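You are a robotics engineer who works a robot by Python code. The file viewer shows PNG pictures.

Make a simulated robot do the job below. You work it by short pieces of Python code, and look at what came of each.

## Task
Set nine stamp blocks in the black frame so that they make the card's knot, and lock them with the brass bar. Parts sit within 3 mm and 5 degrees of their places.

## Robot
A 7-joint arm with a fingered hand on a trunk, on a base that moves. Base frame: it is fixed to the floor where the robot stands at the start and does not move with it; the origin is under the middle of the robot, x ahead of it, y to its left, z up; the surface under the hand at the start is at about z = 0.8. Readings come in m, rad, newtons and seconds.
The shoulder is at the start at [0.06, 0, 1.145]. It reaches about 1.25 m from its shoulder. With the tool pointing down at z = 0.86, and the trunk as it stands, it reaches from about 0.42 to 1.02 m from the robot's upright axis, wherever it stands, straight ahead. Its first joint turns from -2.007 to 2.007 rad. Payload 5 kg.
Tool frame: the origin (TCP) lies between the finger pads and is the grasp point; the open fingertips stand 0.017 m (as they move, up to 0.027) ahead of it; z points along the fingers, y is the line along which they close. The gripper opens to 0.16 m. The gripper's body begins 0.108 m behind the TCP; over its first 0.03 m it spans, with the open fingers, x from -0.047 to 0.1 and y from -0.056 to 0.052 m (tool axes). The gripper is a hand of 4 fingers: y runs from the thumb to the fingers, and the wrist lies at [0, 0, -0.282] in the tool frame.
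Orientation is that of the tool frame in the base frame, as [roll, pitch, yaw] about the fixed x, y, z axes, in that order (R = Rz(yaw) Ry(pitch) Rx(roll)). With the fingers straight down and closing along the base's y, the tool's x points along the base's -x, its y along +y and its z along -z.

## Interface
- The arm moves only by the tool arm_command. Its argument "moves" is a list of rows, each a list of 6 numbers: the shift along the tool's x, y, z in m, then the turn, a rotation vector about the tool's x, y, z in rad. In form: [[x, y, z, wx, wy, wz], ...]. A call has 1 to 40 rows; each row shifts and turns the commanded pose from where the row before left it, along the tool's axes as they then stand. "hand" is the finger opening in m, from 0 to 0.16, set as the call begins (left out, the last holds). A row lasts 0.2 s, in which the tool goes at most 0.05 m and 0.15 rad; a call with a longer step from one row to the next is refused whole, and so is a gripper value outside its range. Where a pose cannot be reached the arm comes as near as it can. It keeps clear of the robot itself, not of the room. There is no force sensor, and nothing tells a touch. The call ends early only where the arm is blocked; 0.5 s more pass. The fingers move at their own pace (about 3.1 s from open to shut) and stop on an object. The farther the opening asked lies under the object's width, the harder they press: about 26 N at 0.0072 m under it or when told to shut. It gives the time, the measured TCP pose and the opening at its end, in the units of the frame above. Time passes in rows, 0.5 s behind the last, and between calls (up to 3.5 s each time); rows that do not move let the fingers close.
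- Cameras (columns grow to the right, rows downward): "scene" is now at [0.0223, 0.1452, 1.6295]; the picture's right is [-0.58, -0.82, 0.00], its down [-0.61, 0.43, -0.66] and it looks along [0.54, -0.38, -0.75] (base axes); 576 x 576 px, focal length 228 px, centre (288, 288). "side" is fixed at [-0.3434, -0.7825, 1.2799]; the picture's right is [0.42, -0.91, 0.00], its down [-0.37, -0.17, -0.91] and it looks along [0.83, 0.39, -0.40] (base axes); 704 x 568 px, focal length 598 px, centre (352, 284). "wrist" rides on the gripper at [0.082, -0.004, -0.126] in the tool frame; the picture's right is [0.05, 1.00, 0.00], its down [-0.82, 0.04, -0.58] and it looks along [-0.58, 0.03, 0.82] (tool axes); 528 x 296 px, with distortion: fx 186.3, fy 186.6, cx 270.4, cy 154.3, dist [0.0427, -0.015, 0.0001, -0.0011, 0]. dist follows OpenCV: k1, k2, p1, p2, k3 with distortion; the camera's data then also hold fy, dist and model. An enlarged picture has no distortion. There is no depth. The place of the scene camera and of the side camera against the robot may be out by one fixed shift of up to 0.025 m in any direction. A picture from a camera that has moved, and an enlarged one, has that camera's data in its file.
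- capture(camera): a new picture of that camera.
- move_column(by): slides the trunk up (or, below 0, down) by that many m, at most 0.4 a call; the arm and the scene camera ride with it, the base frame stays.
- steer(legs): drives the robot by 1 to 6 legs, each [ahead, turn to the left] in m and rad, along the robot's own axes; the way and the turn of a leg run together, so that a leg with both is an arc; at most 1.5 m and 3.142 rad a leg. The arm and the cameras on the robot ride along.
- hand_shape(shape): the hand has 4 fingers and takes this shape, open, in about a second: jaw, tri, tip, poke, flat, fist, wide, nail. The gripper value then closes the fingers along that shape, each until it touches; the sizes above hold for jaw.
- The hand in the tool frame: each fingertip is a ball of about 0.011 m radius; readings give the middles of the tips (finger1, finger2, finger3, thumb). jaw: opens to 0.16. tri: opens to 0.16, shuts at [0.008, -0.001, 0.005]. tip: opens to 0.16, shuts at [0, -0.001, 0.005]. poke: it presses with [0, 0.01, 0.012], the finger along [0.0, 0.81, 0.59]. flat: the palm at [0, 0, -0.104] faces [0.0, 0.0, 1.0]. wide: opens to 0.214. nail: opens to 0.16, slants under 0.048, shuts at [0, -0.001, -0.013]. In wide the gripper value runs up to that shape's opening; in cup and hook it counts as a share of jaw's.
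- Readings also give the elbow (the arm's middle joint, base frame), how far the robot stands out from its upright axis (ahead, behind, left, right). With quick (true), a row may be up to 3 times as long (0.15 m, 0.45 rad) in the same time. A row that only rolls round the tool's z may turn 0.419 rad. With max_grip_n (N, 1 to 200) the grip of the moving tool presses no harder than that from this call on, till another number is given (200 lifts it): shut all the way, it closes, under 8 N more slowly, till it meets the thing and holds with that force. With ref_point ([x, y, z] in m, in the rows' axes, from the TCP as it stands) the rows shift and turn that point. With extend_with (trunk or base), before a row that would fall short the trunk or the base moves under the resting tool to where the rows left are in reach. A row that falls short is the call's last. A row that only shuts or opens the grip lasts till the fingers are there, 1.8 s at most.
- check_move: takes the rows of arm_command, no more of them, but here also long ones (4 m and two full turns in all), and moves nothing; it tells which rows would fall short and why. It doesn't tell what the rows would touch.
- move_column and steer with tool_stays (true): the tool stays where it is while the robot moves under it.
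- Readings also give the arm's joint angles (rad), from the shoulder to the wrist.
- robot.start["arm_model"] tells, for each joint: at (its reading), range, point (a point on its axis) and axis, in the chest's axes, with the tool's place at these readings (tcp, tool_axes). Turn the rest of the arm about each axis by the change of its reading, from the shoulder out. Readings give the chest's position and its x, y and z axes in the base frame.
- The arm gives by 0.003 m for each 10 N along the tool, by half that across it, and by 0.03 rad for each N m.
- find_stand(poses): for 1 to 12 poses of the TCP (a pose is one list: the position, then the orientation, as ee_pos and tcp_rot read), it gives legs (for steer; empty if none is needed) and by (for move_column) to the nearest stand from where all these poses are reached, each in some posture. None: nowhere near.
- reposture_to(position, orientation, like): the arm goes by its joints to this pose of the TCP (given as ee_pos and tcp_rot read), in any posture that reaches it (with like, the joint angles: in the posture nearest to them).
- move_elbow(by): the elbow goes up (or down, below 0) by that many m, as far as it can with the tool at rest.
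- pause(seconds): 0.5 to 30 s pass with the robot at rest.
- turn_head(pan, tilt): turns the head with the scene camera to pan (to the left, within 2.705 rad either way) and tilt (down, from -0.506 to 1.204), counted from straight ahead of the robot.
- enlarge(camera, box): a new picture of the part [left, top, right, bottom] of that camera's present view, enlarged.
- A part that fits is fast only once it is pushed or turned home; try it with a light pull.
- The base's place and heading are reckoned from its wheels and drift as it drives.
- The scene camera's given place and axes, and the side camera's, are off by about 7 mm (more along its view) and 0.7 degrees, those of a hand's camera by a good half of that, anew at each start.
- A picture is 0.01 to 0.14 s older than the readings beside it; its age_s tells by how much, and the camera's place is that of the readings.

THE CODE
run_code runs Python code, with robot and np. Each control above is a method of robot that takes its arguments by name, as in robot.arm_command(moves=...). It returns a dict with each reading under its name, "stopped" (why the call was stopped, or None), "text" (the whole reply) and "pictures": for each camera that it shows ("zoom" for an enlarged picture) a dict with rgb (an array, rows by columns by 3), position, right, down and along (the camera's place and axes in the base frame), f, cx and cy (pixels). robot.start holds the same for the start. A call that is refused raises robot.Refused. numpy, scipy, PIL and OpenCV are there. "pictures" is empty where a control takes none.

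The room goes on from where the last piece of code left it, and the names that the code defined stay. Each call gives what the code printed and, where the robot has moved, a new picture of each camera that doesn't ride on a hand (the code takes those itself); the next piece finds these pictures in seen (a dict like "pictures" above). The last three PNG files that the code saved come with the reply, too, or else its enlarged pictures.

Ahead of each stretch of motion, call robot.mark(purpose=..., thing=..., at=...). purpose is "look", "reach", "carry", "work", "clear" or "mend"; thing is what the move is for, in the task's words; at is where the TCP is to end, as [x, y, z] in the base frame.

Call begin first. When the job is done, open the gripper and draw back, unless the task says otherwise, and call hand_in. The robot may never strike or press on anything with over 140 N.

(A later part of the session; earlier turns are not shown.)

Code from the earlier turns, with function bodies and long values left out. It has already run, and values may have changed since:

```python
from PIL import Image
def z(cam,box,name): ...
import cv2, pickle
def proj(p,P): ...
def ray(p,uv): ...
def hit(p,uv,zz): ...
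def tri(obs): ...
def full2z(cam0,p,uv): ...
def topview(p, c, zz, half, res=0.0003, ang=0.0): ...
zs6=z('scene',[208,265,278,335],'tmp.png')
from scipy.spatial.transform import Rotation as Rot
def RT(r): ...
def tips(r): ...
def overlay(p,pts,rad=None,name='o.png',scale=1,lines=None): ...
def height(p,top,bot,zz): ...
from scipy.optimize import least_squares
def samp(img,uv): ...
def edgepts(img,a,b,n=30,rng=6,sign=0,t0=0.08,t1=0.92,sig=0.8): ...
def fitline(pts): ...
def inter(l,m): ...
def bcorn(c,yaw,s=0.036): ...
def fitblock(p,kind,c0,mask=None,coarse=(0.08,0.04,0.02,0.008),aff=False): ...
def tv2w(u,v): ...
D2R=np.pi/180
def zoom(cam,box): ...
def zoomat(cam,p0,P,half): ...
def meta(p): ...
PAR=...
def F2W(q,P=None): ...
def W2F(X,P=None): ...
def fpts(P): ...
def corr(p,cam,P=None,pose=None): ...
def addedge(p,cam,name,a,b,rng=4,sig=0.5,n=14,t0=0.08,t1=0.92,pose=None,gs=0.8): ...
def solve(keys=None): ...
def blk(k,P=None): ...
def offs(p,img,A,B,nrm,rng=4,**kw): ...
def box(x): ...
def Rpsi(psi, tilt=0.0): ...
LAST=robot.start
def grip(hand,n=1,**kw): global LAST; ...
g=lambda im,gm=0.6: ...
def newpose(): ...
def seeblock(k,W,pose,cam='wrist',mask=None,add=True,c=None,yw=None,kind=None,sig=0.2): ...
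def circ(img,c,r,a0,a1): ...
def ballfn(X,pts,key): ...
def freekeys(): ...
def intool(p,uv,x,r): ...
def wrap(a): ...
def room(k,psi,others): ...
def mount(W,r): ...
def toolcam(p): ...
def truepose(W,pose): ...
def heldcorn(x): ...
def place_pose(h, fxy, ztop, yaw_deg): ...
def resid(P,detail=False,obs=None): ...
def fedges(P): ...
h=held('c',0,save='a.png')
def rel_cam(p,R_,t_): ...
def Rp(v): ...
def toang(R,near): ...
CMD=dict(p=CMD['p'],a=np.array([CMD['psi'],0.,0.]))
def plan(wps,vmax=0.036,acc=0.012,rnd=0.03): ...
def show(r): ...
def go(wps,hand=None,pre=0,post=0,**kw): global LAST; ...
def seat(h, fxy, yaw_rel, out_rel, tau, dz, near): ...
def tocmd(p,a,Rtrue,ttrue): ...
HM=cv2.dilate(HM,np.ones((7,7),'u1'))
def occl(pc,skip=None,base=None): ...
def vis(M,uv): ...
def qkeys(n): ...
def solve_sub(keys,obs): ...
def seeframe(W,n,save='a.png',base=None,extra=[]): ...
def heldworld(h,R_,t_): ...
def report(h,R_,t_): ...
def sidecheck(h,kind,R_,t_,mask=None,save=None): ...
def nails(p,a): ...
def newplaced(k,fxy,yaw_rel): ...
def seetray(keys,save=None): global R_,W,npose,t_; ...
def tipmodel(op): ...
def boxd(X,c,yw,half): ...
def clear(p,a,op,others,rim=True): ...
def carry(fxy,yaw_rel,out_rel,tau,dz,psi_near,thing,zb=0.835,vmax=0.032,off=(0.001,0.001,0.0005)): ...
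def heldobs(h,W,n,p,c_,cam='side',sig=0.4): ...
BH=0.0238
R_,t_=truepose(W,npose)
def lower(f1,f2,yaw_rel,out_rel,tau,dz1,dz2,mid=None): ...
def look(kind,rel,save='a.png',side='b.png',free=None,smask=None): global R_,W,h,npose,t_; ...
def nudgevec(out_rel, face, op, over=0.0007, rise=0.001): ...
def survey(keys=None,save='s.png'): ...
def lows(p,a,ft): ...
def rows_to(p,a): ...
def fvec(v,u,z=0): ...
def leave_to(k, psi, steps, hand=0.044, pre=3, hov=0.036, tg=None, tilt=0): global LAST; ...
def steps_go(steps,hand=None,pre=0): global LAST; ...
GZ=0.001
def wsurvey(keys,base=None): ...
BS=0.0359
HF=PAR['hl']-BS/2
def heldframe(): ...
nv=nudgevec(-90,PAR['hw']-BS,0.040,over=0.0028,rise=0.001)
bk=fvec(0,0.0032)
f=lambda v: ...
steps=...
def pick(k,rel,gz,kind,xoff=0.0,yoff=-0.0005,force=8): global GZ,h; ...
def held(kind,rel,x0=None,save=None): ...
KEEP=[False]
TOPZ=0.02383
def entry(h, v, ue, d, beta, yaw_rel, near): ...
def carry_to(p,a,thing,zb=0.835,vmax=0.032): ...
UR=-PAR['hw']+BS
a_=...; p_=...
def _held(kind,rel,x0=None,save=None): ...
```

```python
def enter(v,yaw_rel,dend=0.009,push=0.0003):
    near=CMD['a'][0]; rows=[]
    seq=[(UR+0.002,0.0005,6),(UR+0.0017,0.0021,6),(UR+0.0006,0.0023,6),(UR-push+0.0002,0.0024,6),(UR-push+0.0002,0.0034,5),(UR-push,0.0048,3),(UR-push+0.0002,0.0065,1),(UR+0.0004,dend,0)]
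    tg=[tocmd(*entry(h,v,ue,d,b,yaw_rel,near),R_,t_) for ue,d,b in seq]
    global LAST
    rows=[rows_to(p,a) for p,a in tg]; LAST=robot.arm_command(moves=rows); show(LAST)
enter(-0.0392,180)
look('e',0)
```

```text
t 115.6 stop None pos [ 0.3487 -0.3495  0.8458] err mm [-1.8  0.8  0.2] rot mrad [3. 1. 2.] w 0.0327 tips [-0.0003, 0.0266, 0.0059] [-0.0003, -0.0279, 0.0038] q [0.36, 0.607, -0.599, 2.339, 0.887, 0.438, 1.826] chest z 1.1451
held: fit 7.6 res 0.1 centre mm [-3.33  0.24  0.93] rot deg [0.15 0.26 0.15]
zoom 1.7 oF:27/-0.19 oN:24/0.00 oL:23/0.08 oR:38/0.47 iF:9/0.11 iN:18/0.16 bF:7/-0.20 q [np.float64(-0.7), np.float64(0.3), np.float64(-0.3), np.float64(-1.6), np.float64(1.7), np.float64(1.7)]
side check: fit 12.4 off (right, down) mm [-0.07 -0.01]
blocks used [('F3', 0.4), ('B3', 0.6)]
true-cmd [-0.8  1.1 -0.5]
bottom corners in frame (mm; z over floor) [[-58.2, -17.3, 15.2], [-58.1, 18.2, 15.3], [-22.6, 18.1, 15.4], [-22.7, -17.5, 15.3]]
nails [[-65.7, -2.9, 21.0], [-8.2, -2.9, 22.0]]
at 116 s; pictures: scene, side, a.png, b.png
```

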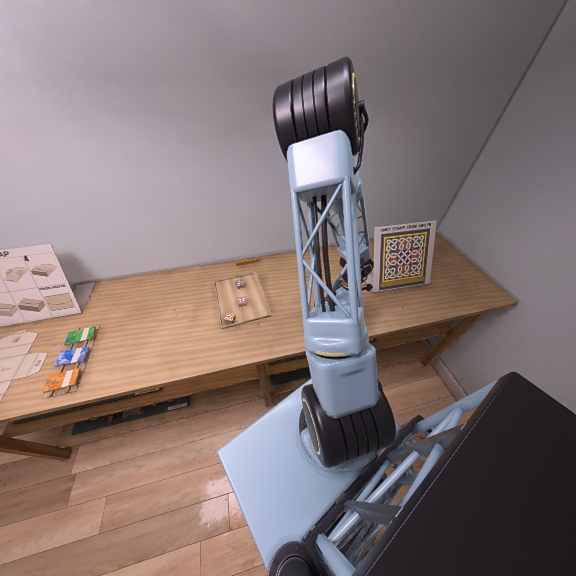

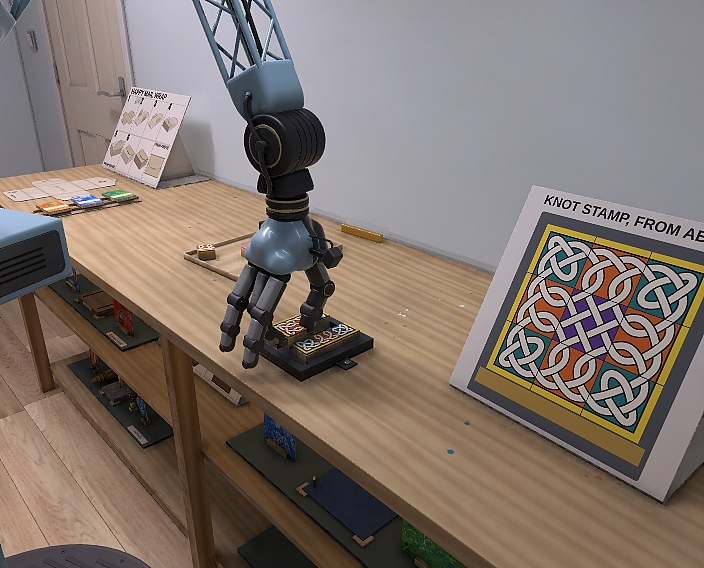

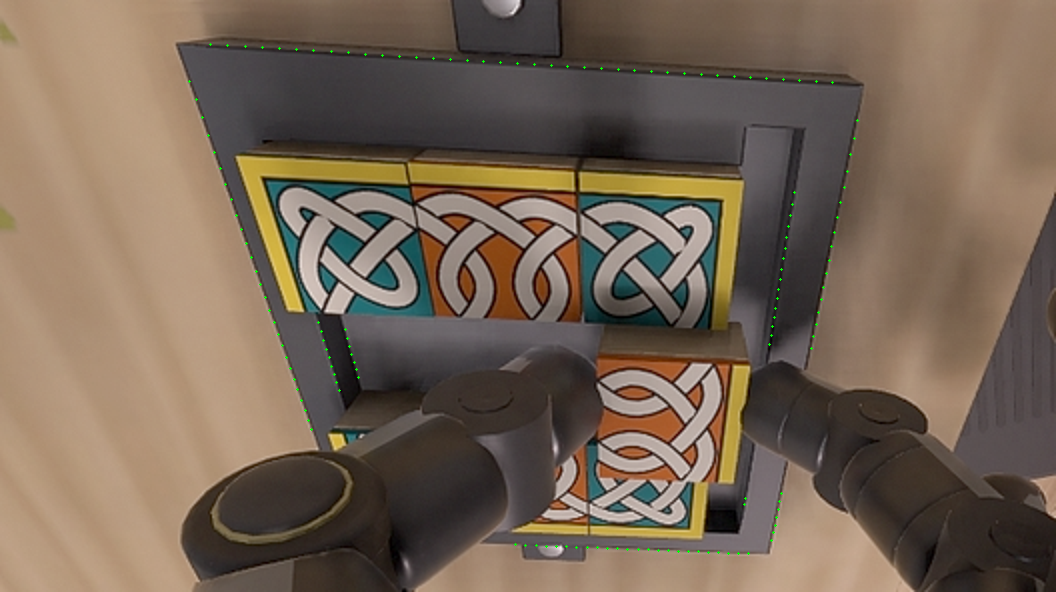

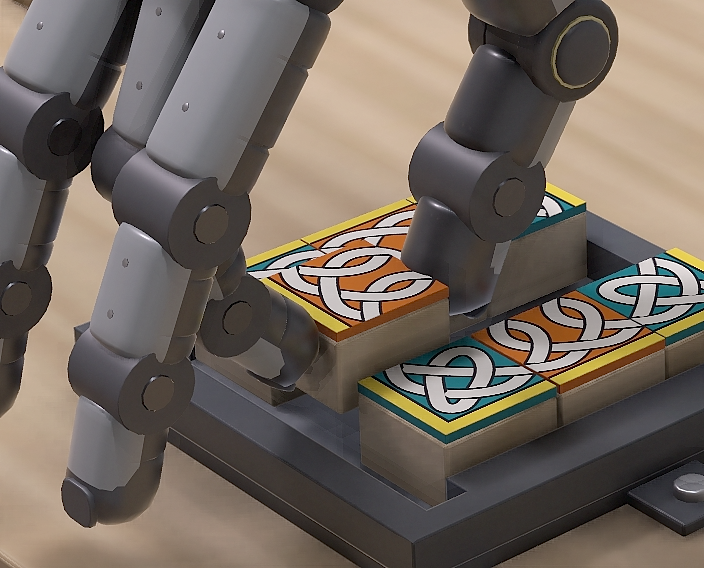

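```python
near=CMD['a'][0]
p1,a1=seat(h,(-0.0395,0.0001),180,180,5,0.006,near); p2,a2=seat(h,(-0.0388,0.0001),180,180,7.5,0.0008,near); print(nails(p2,a2))
r=go([(*tocmd(p1,a1,R_,t_),0.006),(*tocmd(p2,a2,R_,t_),0.003)],rnd=0.003)
look('e',0)
```

```text
[[-63.0, -3.2, 12.2], [-5.9, -3.1, 5.5]]
8 rows t 117.5 stop None pos [ 0.3542 -0.3523  0.8332] err mm [-0.9  0.1  0. ] rot mrad [1. 3. 0.] w 0.0327 tips [-0.0003, 0.0266, 0.0059] [-0.0003, -0.0279, 0.0038] q [0.248, 0.719, -0.698, 2.248, 0.759, 0.574, 1.995] chest z 1.1451
held: fit 5.8 res 0.08 centre mm [-3.33  0.23  0.93] rot deg [0.15 0.27 0.14]
zoom 1.6 oF:23/-0.23 oN:25/0.02 oL:26/-0.11 oR:38/0.51 iF:8/-0.03 iN:22/0.42 bF:7/-0.02 bN:17/-0.10 q [np.float64(-1.0), np.float64(-1.8), np.float64(-0.0), np.float64(-1.8), np.float64(0.4), np.float64(2.8)]
side check: fit 19.3 off (right, down) mm [-0.12 -0.08]
blocks used [('F3', 0.5)]
true-cmd [-1.6  1.  -0.1]
bottom corners in frame (mm; z over floor) [[-56.9, -18.1, 5.9], [-57.0, 17.4, 5.9], [-21.7, 17.5, 1.2], [-21.7, -18.1, 1.2]]
nails [[-63.7, -3.6, 12.6], [-6.5, -3.4, 5.9]]
at 118 s; pictures: scene, side, a.png, b.png
```

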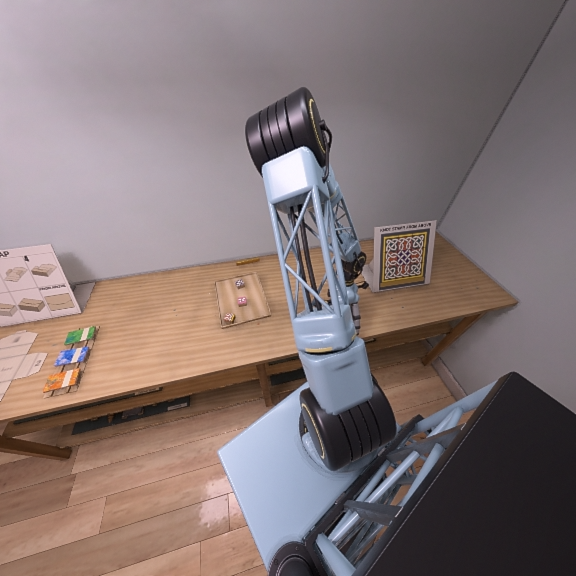

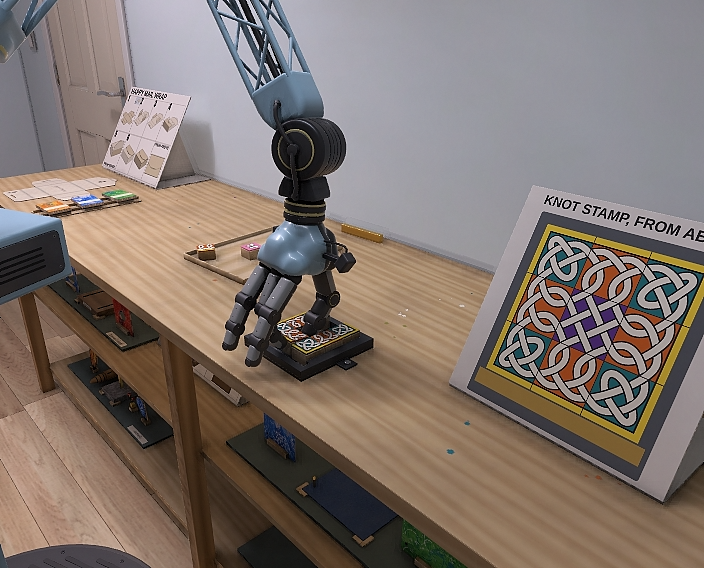

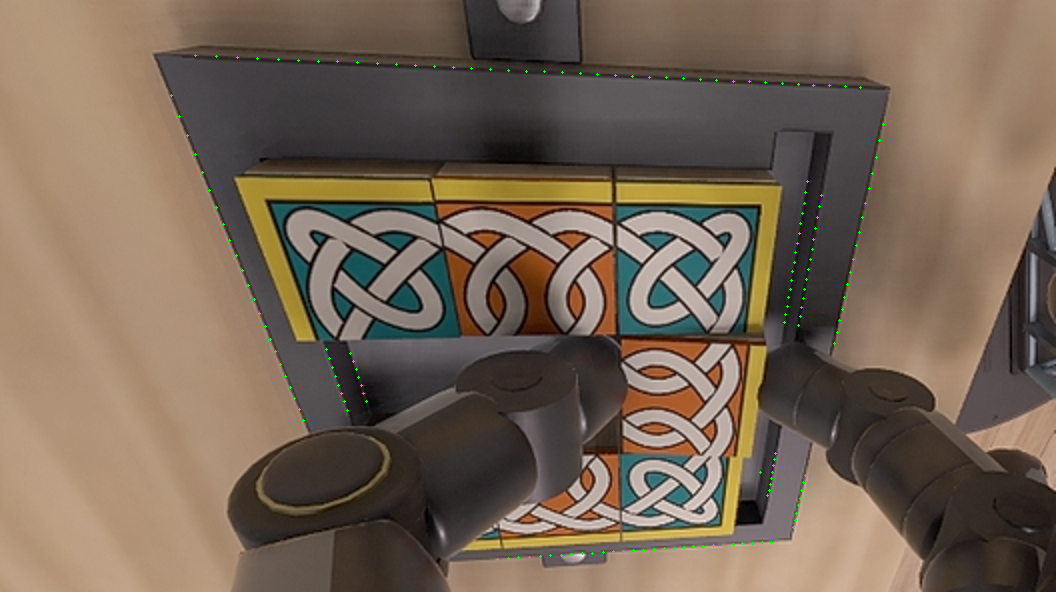

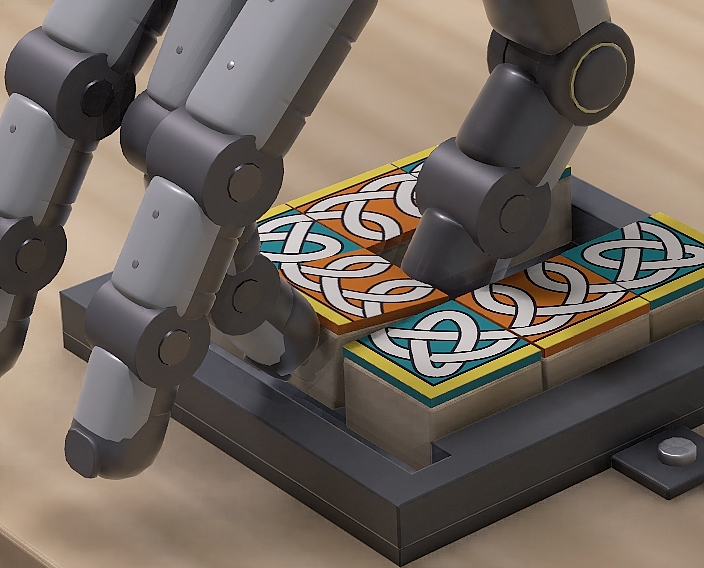

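```python
robot.mark(purpose='reach',thing='orange edge stamp block',at=[float(x) for x in blk('D')[0]])
r=leave_to('D',np.degrees(blk('D')[1]),[fvec(-0.001,0,0.002)],hand=0.041,pre=3); KEEP[0]=False
newplaced('E3',(-0.039,-0.0002),180); survey()
seetray('D',save='a.png')
```

```text
20 rows t 122.7 stop None pos [0.6207 0.0251 0.8649] err mm [-1.6  0.6  1. ] rot mrad [-3. -1. -1.] w 0.0404 tips [0.0001, 0.0303, 0.0059] [0.0, -0.0334, 0.0037] q [-0.421, 0.639, -0.459, 2.079, 0.538, 0.543, 1.944] chest z 1.1451
A3 fit 8.4 frame mm [36.61 36.62] yaw 0.05 sides [35.6 35.6]
F3 fit 7.1 frame mm [ 36.53 -35.91] yaw -89.88 sides [35.6 35.6]
B3 fit 5.4 frame mm [  0.54 -36.37] yaw -89.87 sides [35.6 35.6]
H3 fit 6.7 frame mm [ 0.63 36.72] yaw 90.03 sides [35.6 35.6]
C3 fit 7.2 frame mm [-35.49  36.7 ] yaw 90.01 sides [35.6 35.6]
G3 fit 6.8 frame mm [-35.95 -36.43] yaw -179.98 sides [35.6 35.6]
E3 fit 6.1 frame mm [-36.58  -0.15] yaw -179.53 sides [35.5 35.6]
D 15.1; res [np.float64(0.4)] true-cmd [-2.3  1.1  0.8]
at 123 s; pictures: scene, side, s.png, a.png
```

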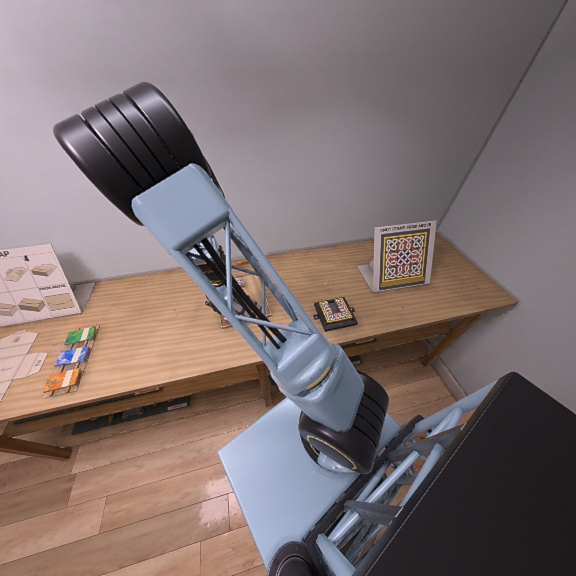

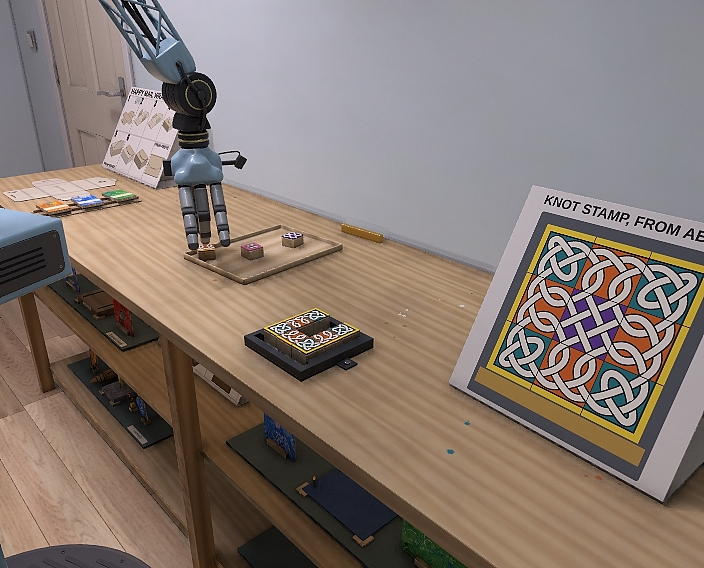

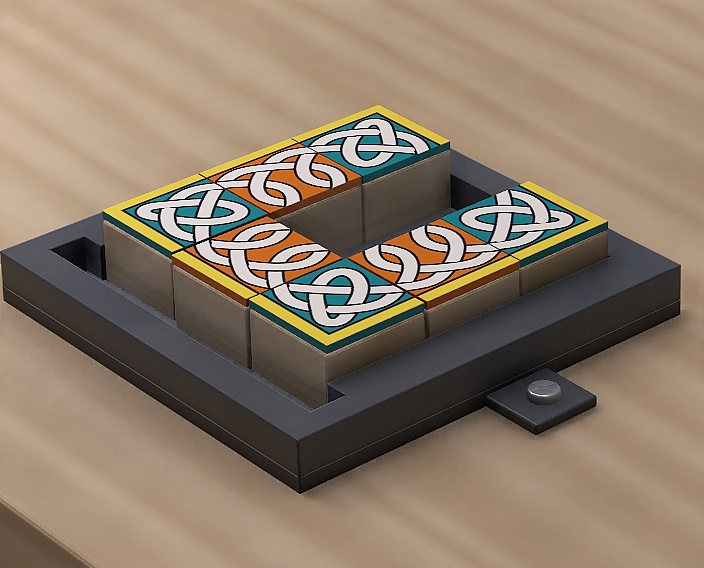

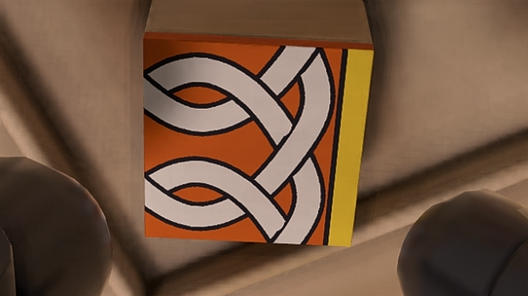

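```python
UR=-0.0185
if pick('D',0,0.0019,'e',xoff=-0.0015,yoff=-0.0008):
    KEEP[0]=True; print(LAST['fingertips'])
    p_,a_=entry(h,0.0348,UR+0.002,-0.004,6,0,-22); print(p_,a_)
    r=carry_to(p_+[0.001,0,0.0003],a_,'orange edge stamp block')
    look('e',0)
```

```text
4 rows t 123.9 stop None pos [0.6232 0.0228 0.8273] err mm [-1.5  1.1 -2.3] rot mrad [-5. -3. -1.] w 0.0404 tips [0.0001, 0.0303, 0.0059] [0.0, -0.0334, 0.0037] q [-0.367, 0.696, -0.398, 2.068, 0.564, 0.485, 1.918] chest z 1.1452
held: fit 7.2 res 0.1 centre mm [-1.39 -0.93  0.56] rot deg [0.08 0.16 0.06]
t 125.2 stop None pos [0.6232 0.0231 0.8274] err mm [-1.5  1.4 -2.2] rot mrad [-3. -1. -1.] w 0.0322 tips [0.0001, 0.0252, 0.006] [-0.0005, -0.0282, 0.004] q [-0.367, 0.696, -0.396, 2.068, 0.564, 0.483, 1.918] chest z 1.1452
held: fit 7.4 res 0.12 centre mm [-1.34  0.31  0.53] rot deg [-0.19  0.37  0.24]
[[0.0293, 0.1122, -0.0049], [0.0001, 0.0252, 0.006], [-0.03, 0.1124, -0.0045], [-0.0005, -0.0282, 0.004]]
[ 0.42001533 -0.37469156  0.85905462] [-22.10442871   5.6307403    0.16418775]
21 rows t 130.0 stop None pos [ 0.4194 -0.3751  0.8589] err mm [-1.6 -0.4 -0.5] rot mrad [-2. -0. -1.] w 0.0319 tips [0.0001, 0.0252, 0.006] [-0.0005, -0.0282, 0.004] q [1.054, 0.579, 0.237, 2.155, -0.096, 0.466, -0.384] chest z 1.1451
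held: fit 7.1 res 0.03 centre mm [-1.22  0.39  0.55] rot deg [-0.17  0.4   0.22]
zoom 1.7 oF:25/-0.38 oN:29/-0.06 oL:38/0.41 oR:19/-0.05 iN:31/0.02 q [np.float64(1.5), np.float64(-1.6), np.float64(-0.8), np.float64(0.2), np.float64(4.0), np.float64(-0.8)]
side check: fit 28.4 off (right, down) mm [ 0.13 -0.07]
blocks used [('A3', 0.5), ('H3', 0.2), ('C3', 0.3)]
true-cmd [-2.4 -0.8 -0.7]
bottom corners in frame (mm; z over floor) [[51.5, 17.9, 31.1], [51.6, -17.4, 27.4], [16.1, -17.6, 27.5], [15.9, 17.8, 31.2]]
nails [[58.8, 0.9, 34.6], [1.4, 0.3, 35.9]]
at 130 s; pictures: scene, side, a.png, b.png
```

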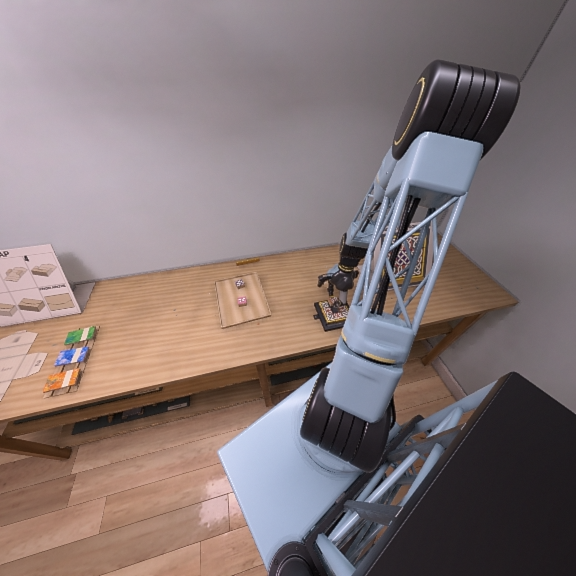

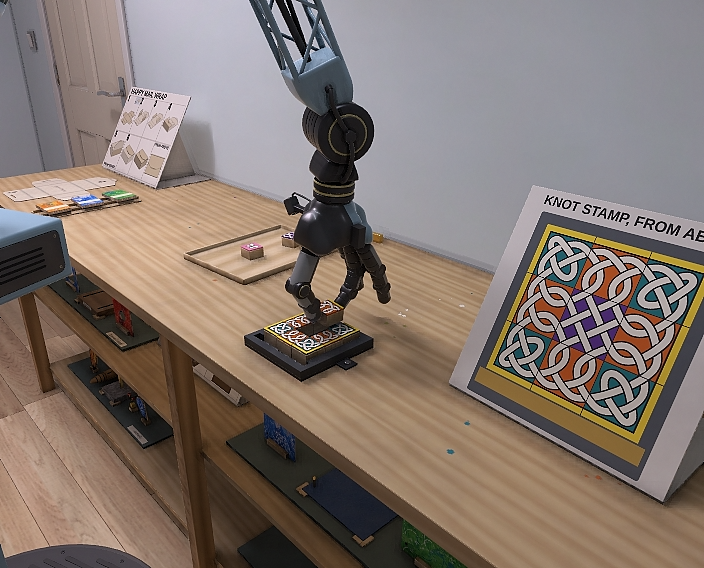

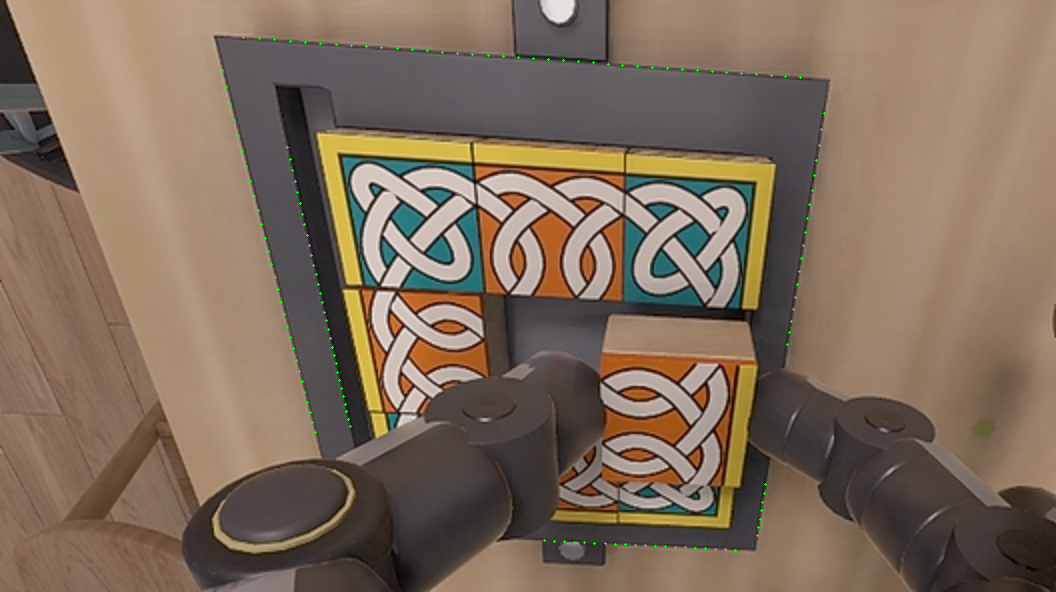

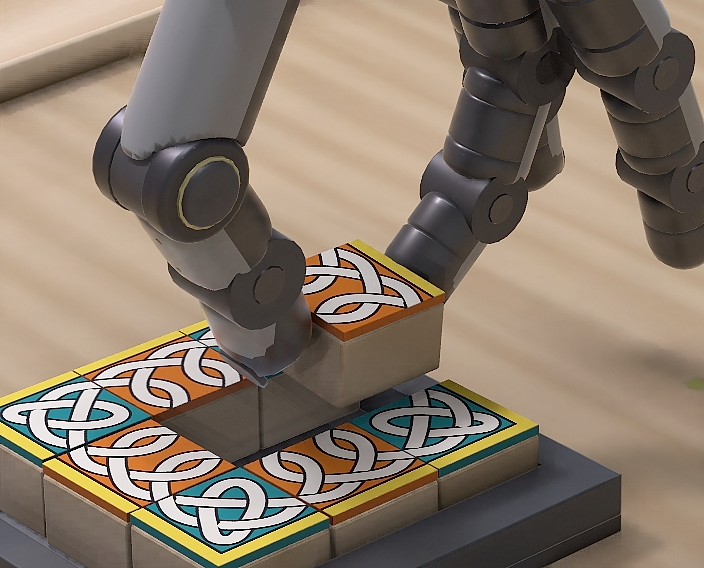

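```python
enter(0.0348,0,push=0.0004)
look('e',0)
```

```text
t 132.0 stop None pos [ 0.4204 -0.3733  0.8448] err mm [-2.3 -0.3 -0.1] rot mrad [-5. -2.  3.] w 0.0319 tips [0.0001, 0.0252, 0.006] [-0.0005, -0.0282, 0.004] q [0.892, 0.579, 0.108, 2.189, -0.171, 0.375, -0.25] chest z 1.1451
held: fit 7.2 res 0.06 centre mm [-1.23  0.38  0.57] rot deg [-0.14  0.43  0.23]
zoom 1.7 oF:25/-0.26 oN:27/-0.07 oL:38/-0.04 oR:22/0.13 iN:29/0.03 q [np.float64(1.0), np.float64(-1.1), np.float64(1.9), np.float64(-0.1), np.float64(4.3), np.float64(0.8)]
side check: fit 26.5 off (right, down) mm [ 0.07 -0.18]
blocks used [('H3', 0.3), ('C3', 0.3)]
true-cmd [-2.1 -0.8  0.1]
bottom corners in frame (mm; z over floor) [[53.0, 17.6, 15.6], [52.9, -17.9, 15.6], [17.3, -17.8, 15.6], [17.5, 17.8, 15.5]]
nails [[60.2, 1.0, 20.9], [2.7, 1.0, 22.0]]
at 132 s; pictures: scene, side, a.png, b.png
```

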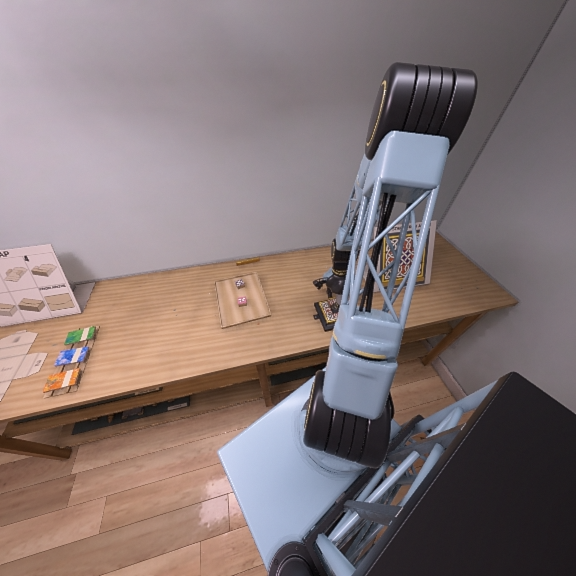

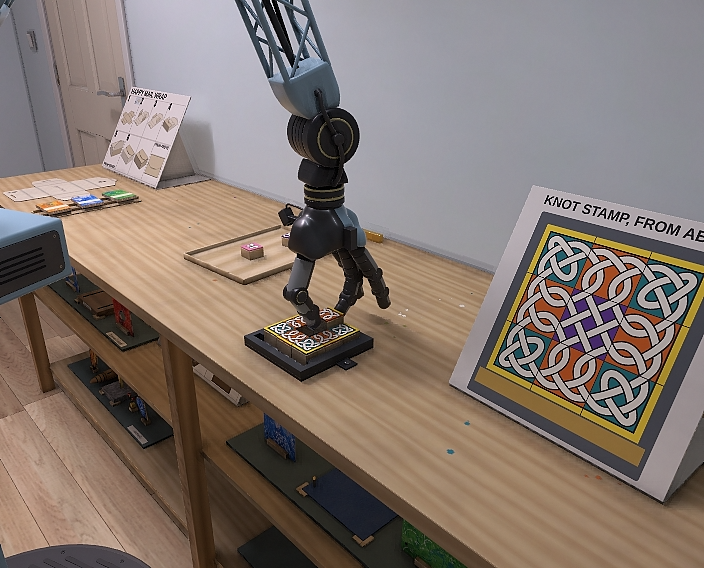

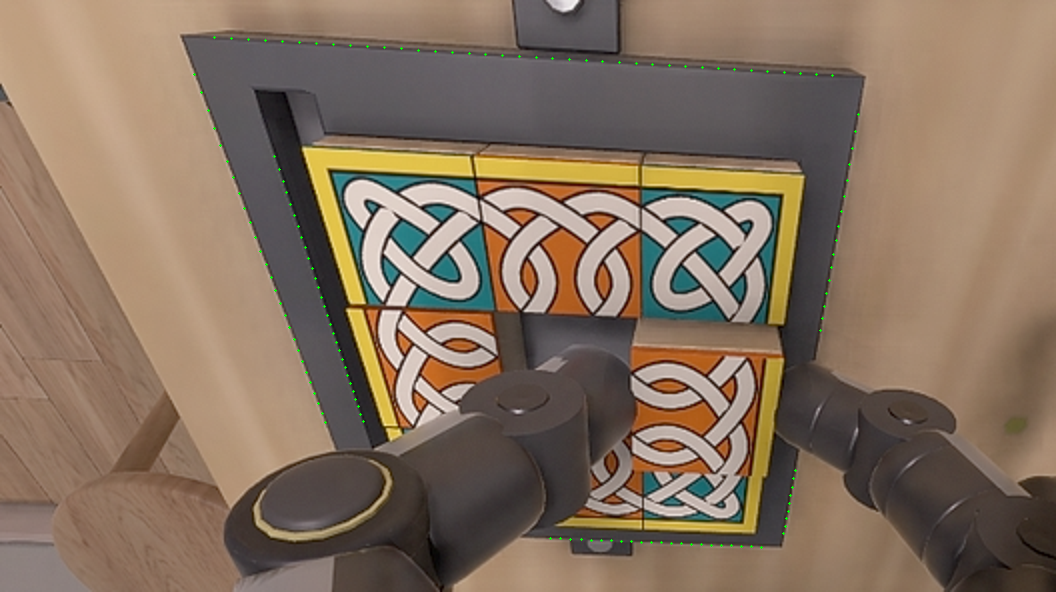

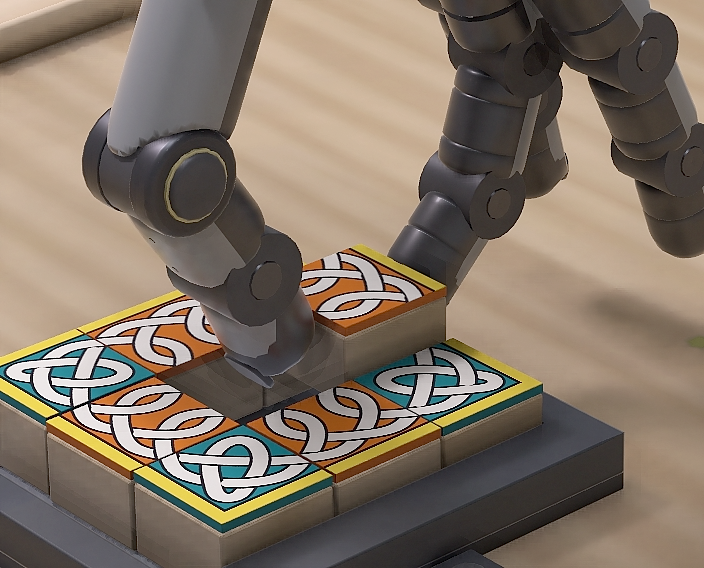

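```python
near=CMD['a'][0]
p1,a1=seat(h,(HF-0.0016,0.0001),0,0,5,0.006,near); p2,a2=seat(h,(HF-0.0011,0.0001),0,0,7.5,0.0009,near); print(nails(p2,a2),clear(p2,a2,0.040,['E3'],rim=False))
r=go([(*tocmd(p1,a1,R_,t_),0.006),(*tocmd(p2,a2,R_,t_),0.003)],rnd=0.003)
look('e',0)
```

```text
[[59.4, 1.3, 11.8], [2.3, 1.1, 5.4]] {'f': (70.5, 'E3'), 't': (-0.4, 'E3')}
8 rows t 134.0 stop None pos [ 0.4191 -0.3713  0.8319] err mm [-0.9  0.5 -0.4] rot mrad [-2. -1.  1.] w 0.0319 tips [0.0001, 0.0252, 0.006] [-0.0005, -0.0282, 0.004] q [0.96, 0.579, 0.148, 2.272, -0.166, 0.176, -0.291] chest z 1.1451
held: fit 8.6 res 0.04 centre mm [-1.28  0.36  0.51] rot deg [-0.1   0.26  0.22]
zoom 1.6 oF:26/-0.10 oN:24/-0.15 oL:38/0.17 oR:26/0.11 iN:23/0.04 q [np.float64(1.6), np.float64(-1.7), np.float64(0.9), np.float64(-0.9), np.float64(4.6), np.float64(0.3)]
side check: fit 24.0 off (right, down) mm [ 0.11 -0.14]
blocks used [('C3', 0.5)]
true-cmd [-1.1 -0.4  0.5]
bottom corners in frame (mm; z over floor) [[53.6, 18.5, 5.9], [53.6, -17.1, 6.0], [18.3, -17.1, 1.5], [18.3, 18.5, 1.4]]
nails [[60.2, 2.0, 12.1], [3.0, 1.8, 5.8]]
at 134 s; pictures: scene, side, a.png, b.png
```

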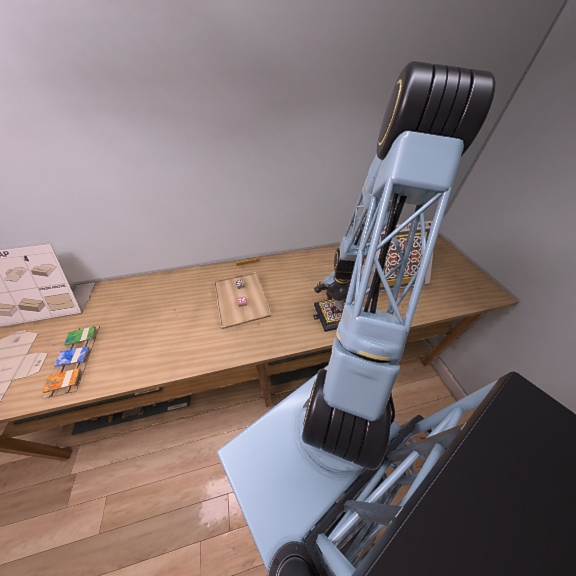

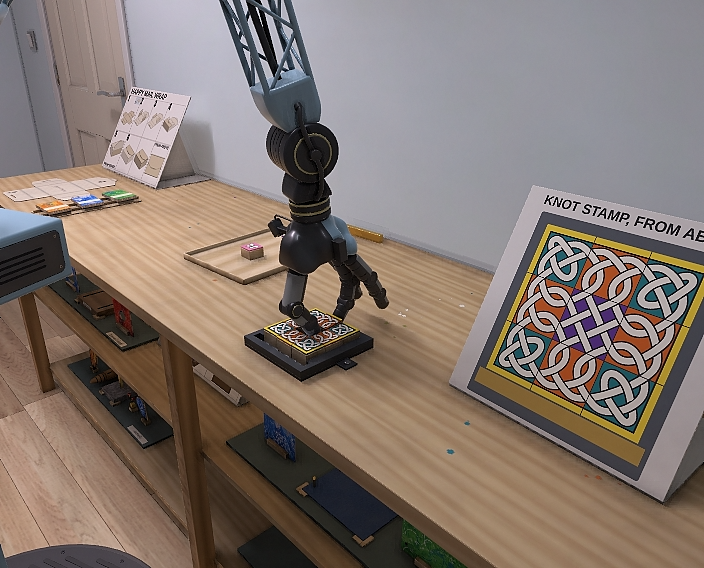

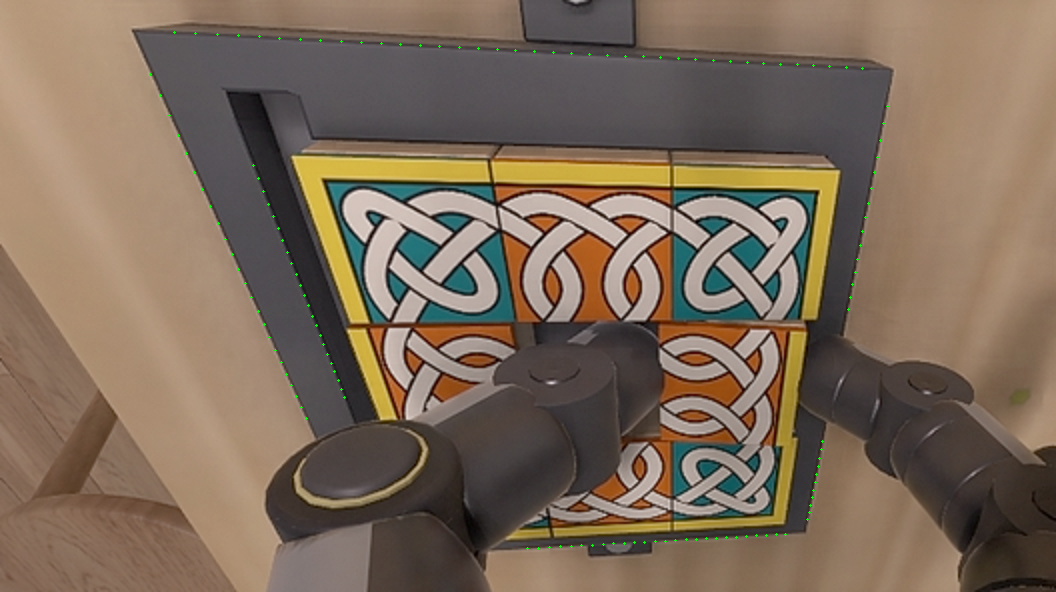

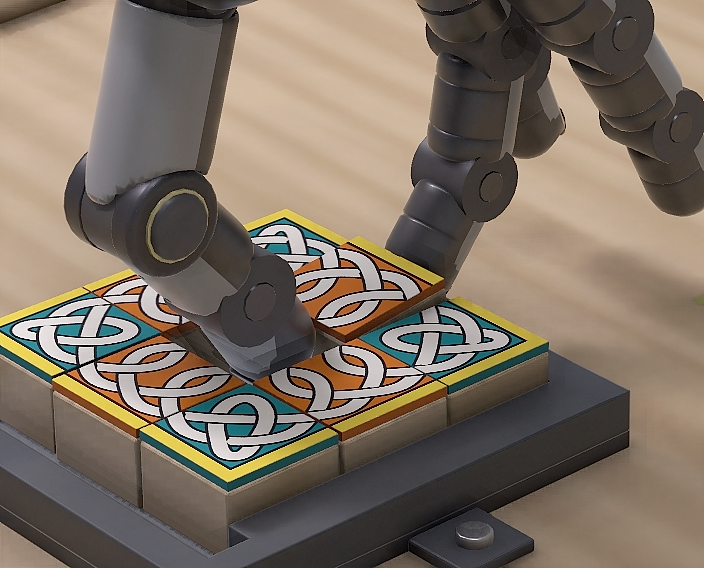

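```python
nv=nudgevec(0,PAR['hl']-BS,0.041,over=0.0026,rise=0.0007)
steps=[nv*0.65,nv,nv,nv+fvec(-0.002,0,0.0005)]
robot.mark(purpose='reach',thing='purple centre stamp block',at=[float(x) for x in blk('P')[0]])
r=leave_to('P',np.degrees(blk('P')[1]),steps,hand=0.041,pre=3); KEEP[0]=False
newplaced('D3',(0.0363,0.0003),0); survey()
seetray('P',save='a.png')
```

```text
nudge mm 8.0 tip height 19.3
22 rows t 139.4 stop None pos [ 0.7722 -0.1034  0.8632] err mm [-0.5 -0.4 -0.7] rot mrad [2. 0. 1.] w 0.041 tips [-0.0001, 0.0302, 0.0056] [0.0001, -0.033, 0.0044] q [0.269, 0.799, 0.176, 1.635, -0.19, 0.724, 0.127] chest z 1.1458
A3 fit 8.1 frame mm [36.6  36.73] yaw 0.02 sides [35.6 35.6]
F3 fit 6.8 frame mm [ 36.56 -36.41] yaw -89.98 sides [35.6 35.6]
B3 fit 5.1 frame mm [  0.53 -36.43] yaw -89.99 sides [35.6 35.6]
H3 fit 6.2 frame mm [ 0.6  36.71] yaw 90.06 sides [35.6 35.6]
C3 fit 7.2 frame mm [-35.49  36.7 ] yaw 90.0 sides [35.6 35.6]
G3 fit 6.6 frame mm [-35.95 -36.43] yaw -179.99 sides [35.6 35.6]
E3 fit 6.0 frame mm [-36.58  -0.15] yaw -179.54 sides [35.5 35.6]
D3 fit 6.4 frame mm [36.63  0.5 ] yaw 0.02 sides [35.6 35.6]
P 5.0; res [np.float64(0.2)] true-cmd [-1.2 -1.3 -0.9]
at 139 s; pictures: scene, side, s.png, a.png
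```

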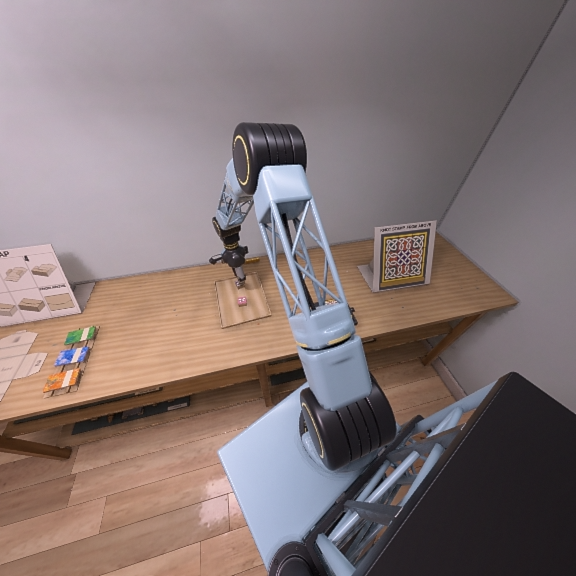

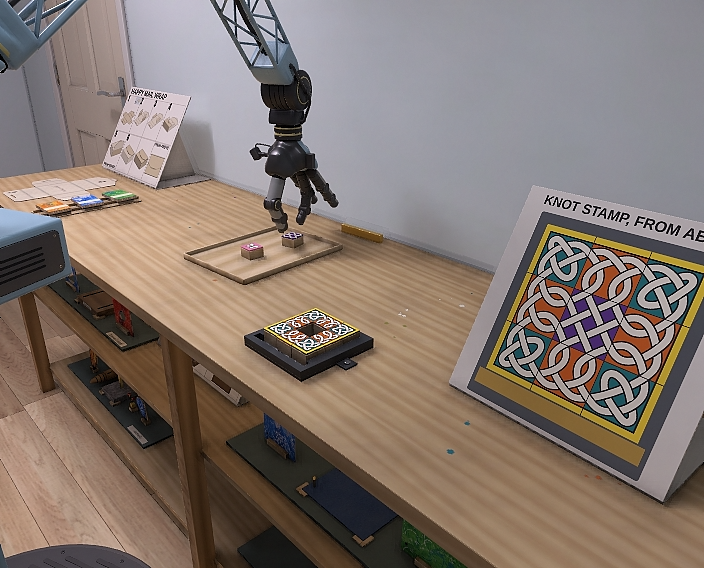

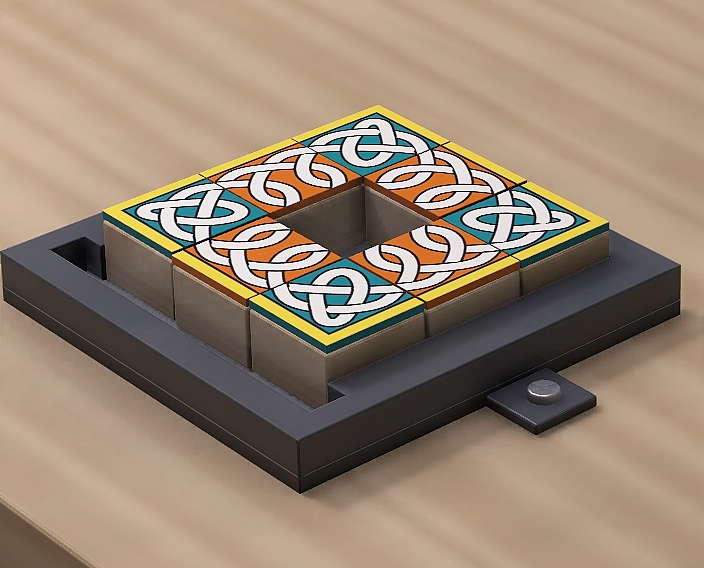

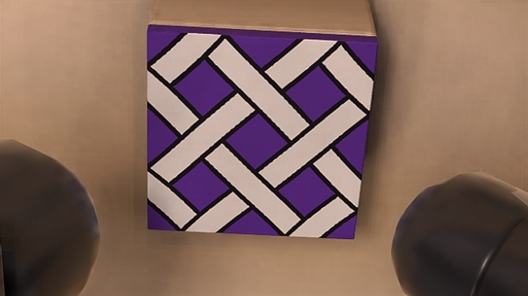

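```python
BS=0.036; UR=-0.01843; VN=-0.01858
def entry2(h,ve,ue,d,beta,gam,yaw_rel,near):
    # near-right bottom corner at (ve,ue), d under the tops; left side raised by beta, far side by gam
    phi=np.degrees(PAR['fyaw']); L=fvec(0,1); F=fvec(1,0)
    Rt_=Rot.from_rotvec(np.cross(L,[0,0,1])*beta*D2R+np.cross(F,[0,0,1])*gam*D2R); Rb=Rt_*Rot.from_euler('z',phi+yaw_rel,degrees=True)
    T=F2W([ve,ue,TOPZ-PAR['fd']-d])+Rt_.apply((L+F)*BS/2+[0,0,BH]); Rtool=Rb*Rot.from_rotvec(h[3:]).inv(); return T-Rtool.apply(h[:3]),toang(Rtool,near)
if pick('P',0,0.0026,'m',xoff=0.0,yoff=-0.0008):
    KEEP[0]=True; print(LAST['fingertips'])
    p_,a_=entry2(h,VN+0.002,UR+0.002,-0.004,5.5,5.5,0,-22); print(p_,a_)
    r=carry_to(p_+[0.0015,0.0005,0.0003],a_,'purple centre stamp block')
    look('m',0)
```

```text
4 rows t 140.7 stop None pos [ 0.7743 -0.1014  0.8315] err mm [-0.   0.3  1.2] rot mrad [-1.  1.  1.] w 0.041 tips [-0.0001, 0.0302, 0.0056] [0.0001, -0.033, 0.0044] q [0.258, 0.846, 0.166, 1.63, -0.195, 0.681, 0.134] chest z 1.1459
held: fit 4.9 res 0.02 centre mm [-0.28 -0.35  2.57] rot deg [-0.15 -0.04 -0.02]
t 142.0 stop None pos [ 0.7744 -0.1014  0.8315] err mm [0.1 0.3 1.2] rot mrad [-1.  1.  1.] w 0.0325 tips [0.0001, 0.0262, 0.0052] [0.0004, -0.0286, 0.0037] q [0.258, 0.846, 0.166, 1.63, -0.195, 0.681, 0.134] chest z 1.1458
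held: fit 5.1 res 0.02 centre mm [-0.32  0.21  2.07] rot deg [0.76 0.1  0.08]
[[0.0298, 0.1127, -0.0049], [0.0001, 0.0262, 0.0052], [-0.0298, 0.1127, -0.005], [0.0004, -0.0286, 0.0037]]
[ 0.38643072 -0.36184921  0.86193201] [-22.01107241   5.38622864  -6.28218549]
21 rows t 146.4 stop None pos [ 0.3881 -0.3608  0.8615] err mm [ 0.2  0.5 -0.7] rot mrad [ 5. -2.  3.] w 0.0324 tips [0.0001, 0.0262, 0.0052] [0.0004, -0.0286, 0.0037] q [1.19, 0.527, 0.323, 2.299, -0.098, 0.295, -0.429] chest z 1.1455
held: fit 5.8 res 0.02 centre mm [-0.41  0.23  2.09] rot deg [0.98 0.14 0.08]
zoom 1.8 oF:22/-0.25 oN:25/-0.14 oL:38/0.53 oR:29/-0.00 iN:22/0.38 bN:23/-0.30 q [np.float64(3.0), np.float64(-0.2), np.float64(-0.1), np.float64(-0.7), np.float64(4.6), np.float64(2.0)]
side check: fit 25.7 off (right, down) mm [0.02 0.16]
blocks used [('A3', 1.0), ('H3', 0.2), ('C3', 0.3)]
true-cmd [-0.3  0.4 -0.5]
bottom corners in frame (mm; z over floor) [[19.3, 20.1, 34.1], [19.5, -15.3, 30.8], [-15.9, -15.2, 27.9], [-16.1, 20.2, 31.1]]
nails [[26.6, 2.1, 40.4], [-30.7, 2.2, 35.7]]
at 146 s; pictures: scene, side, a.png, b.png
```

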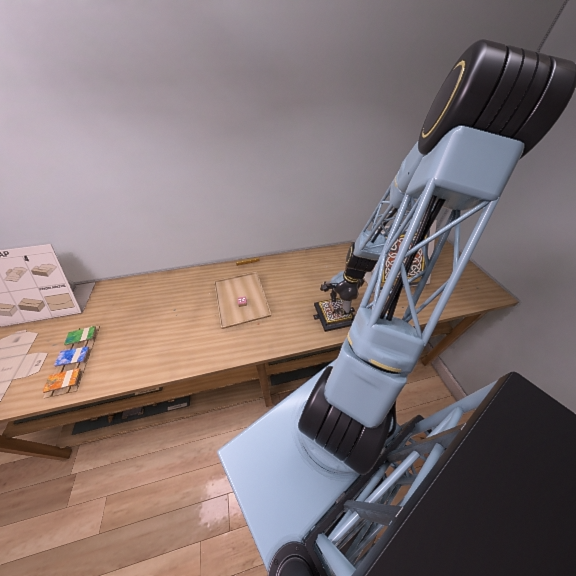

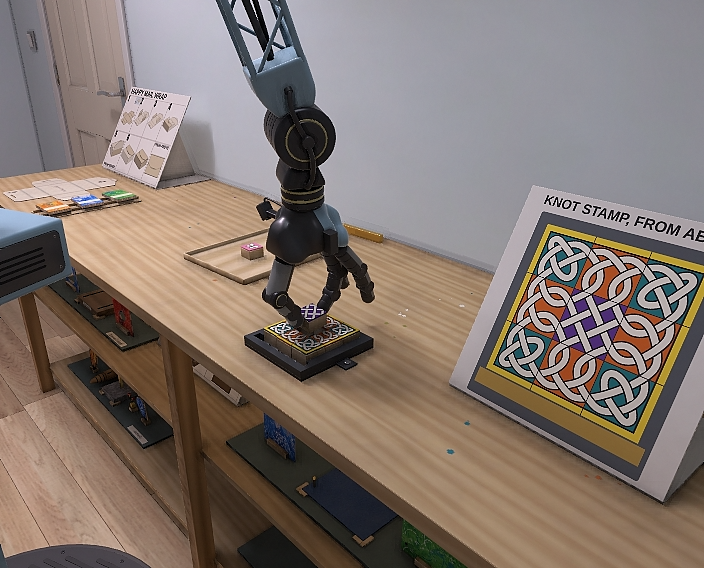

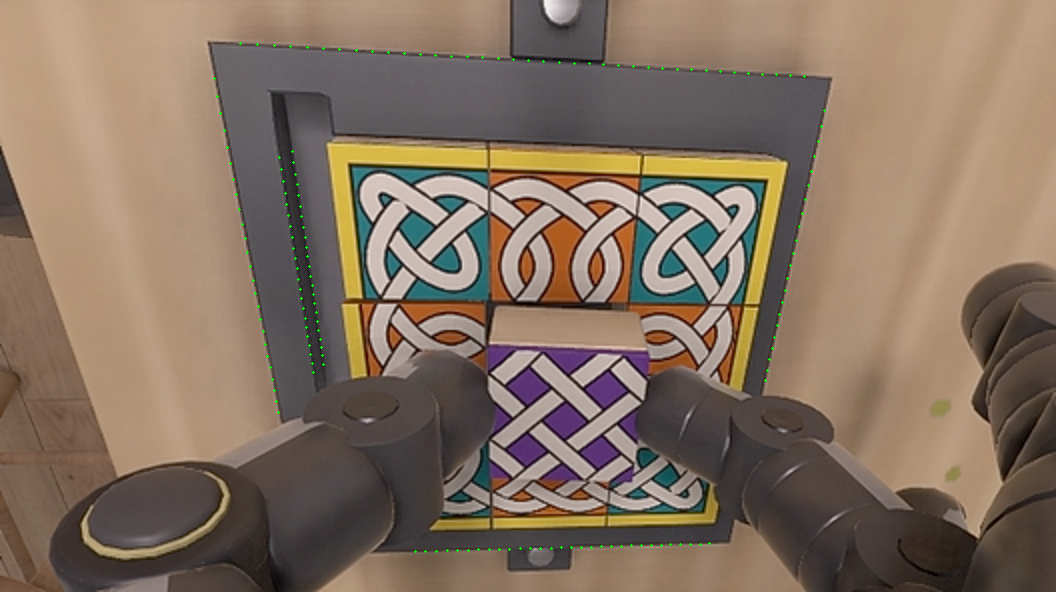

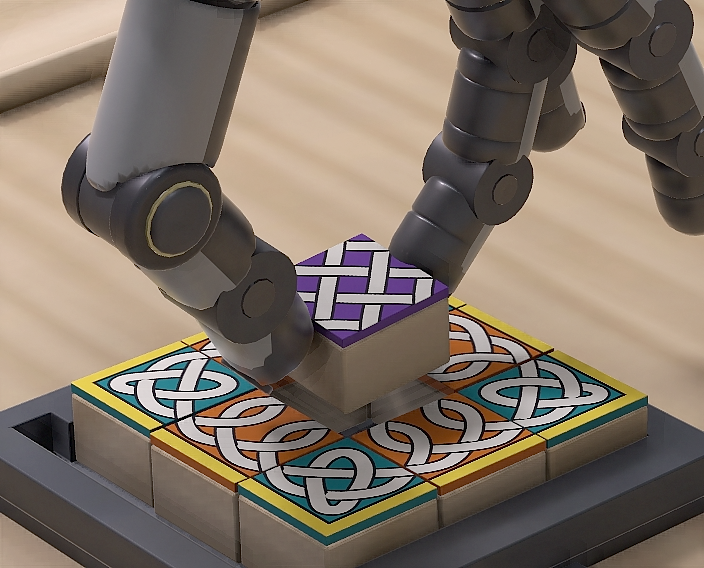

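```python
near=CMD['a'][0]
seq=[(2,2,0.3,5.5),(1.5,1.6,1.9,5.5),(-0.2,0.4,2.1,5.5),(-1.3,-0.1,2.2,5.5),(-1.3,-0.1,3.0,4.5),(-1.2,-0.2,4.0,2.7),(-0.9,0.1,5.2,1),(-0.4,0.4,6.4,0)]
tg=[tocmd(*entry2(h,VN+a/1000,UR+b/1000,d/1000,t,t,0,near),R_,t_) for a,b,d,t in seq]
rows=[rows_to(p,a) for p,a in tg]; LAST=robot.arm_command(moves=rows); show(LAST)
look('m',0)
```

```text
t 148.4 stop None pos [ 0.3873 -0.3622  0.8493] err mm [-0.1 -0.9  0.4] rot mrad [-1. -1.  3.] w 0.0315 tips [-0.0005, 0.0247, 0.0049] [0.0001, -0.0268, 0.0041] q [0.958, 0.538, 0.131, 2.279, -0.173, 0.307, -0.29] chest z 1.1455
held: fit 8.4 res 0.06 centre mm [-0.5  -0.59  1.67] rot deg [0.45 3.86 0.3 ]
zoom 1.7 oF:21/-0.42 oN:25/-0.12 oL:38/-0.35 oR:30/0.10 iN:21/0.26 bN:23/-0.02 q [np.float64(2.0), np.float64(-1.2), np.float64(0.4), np.float64(0.6), np.float64(1.5), np.float64(-0.9)]
side check: fit 28.6 off (right, down) mm [0.1  0.13]
blocks used [('A3', 0.5), ('H3', 0.1), ('C3', 0.3)]
true-cmd [-0.8 -1.  -0.2]
bottom corners in frame (mm; z over floor) [[16.5, 17.7, 19.7], [16.3, -17.8, 17.3], [-19.2, -17.6, 16.7], [-19.0, 17.9, 19.2]]
nails [[24.8, -1.1, 25.3], [-32.7, -1.0, 24.9]]
at 148 s; pictures: scene, side, a.png, b.png
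```

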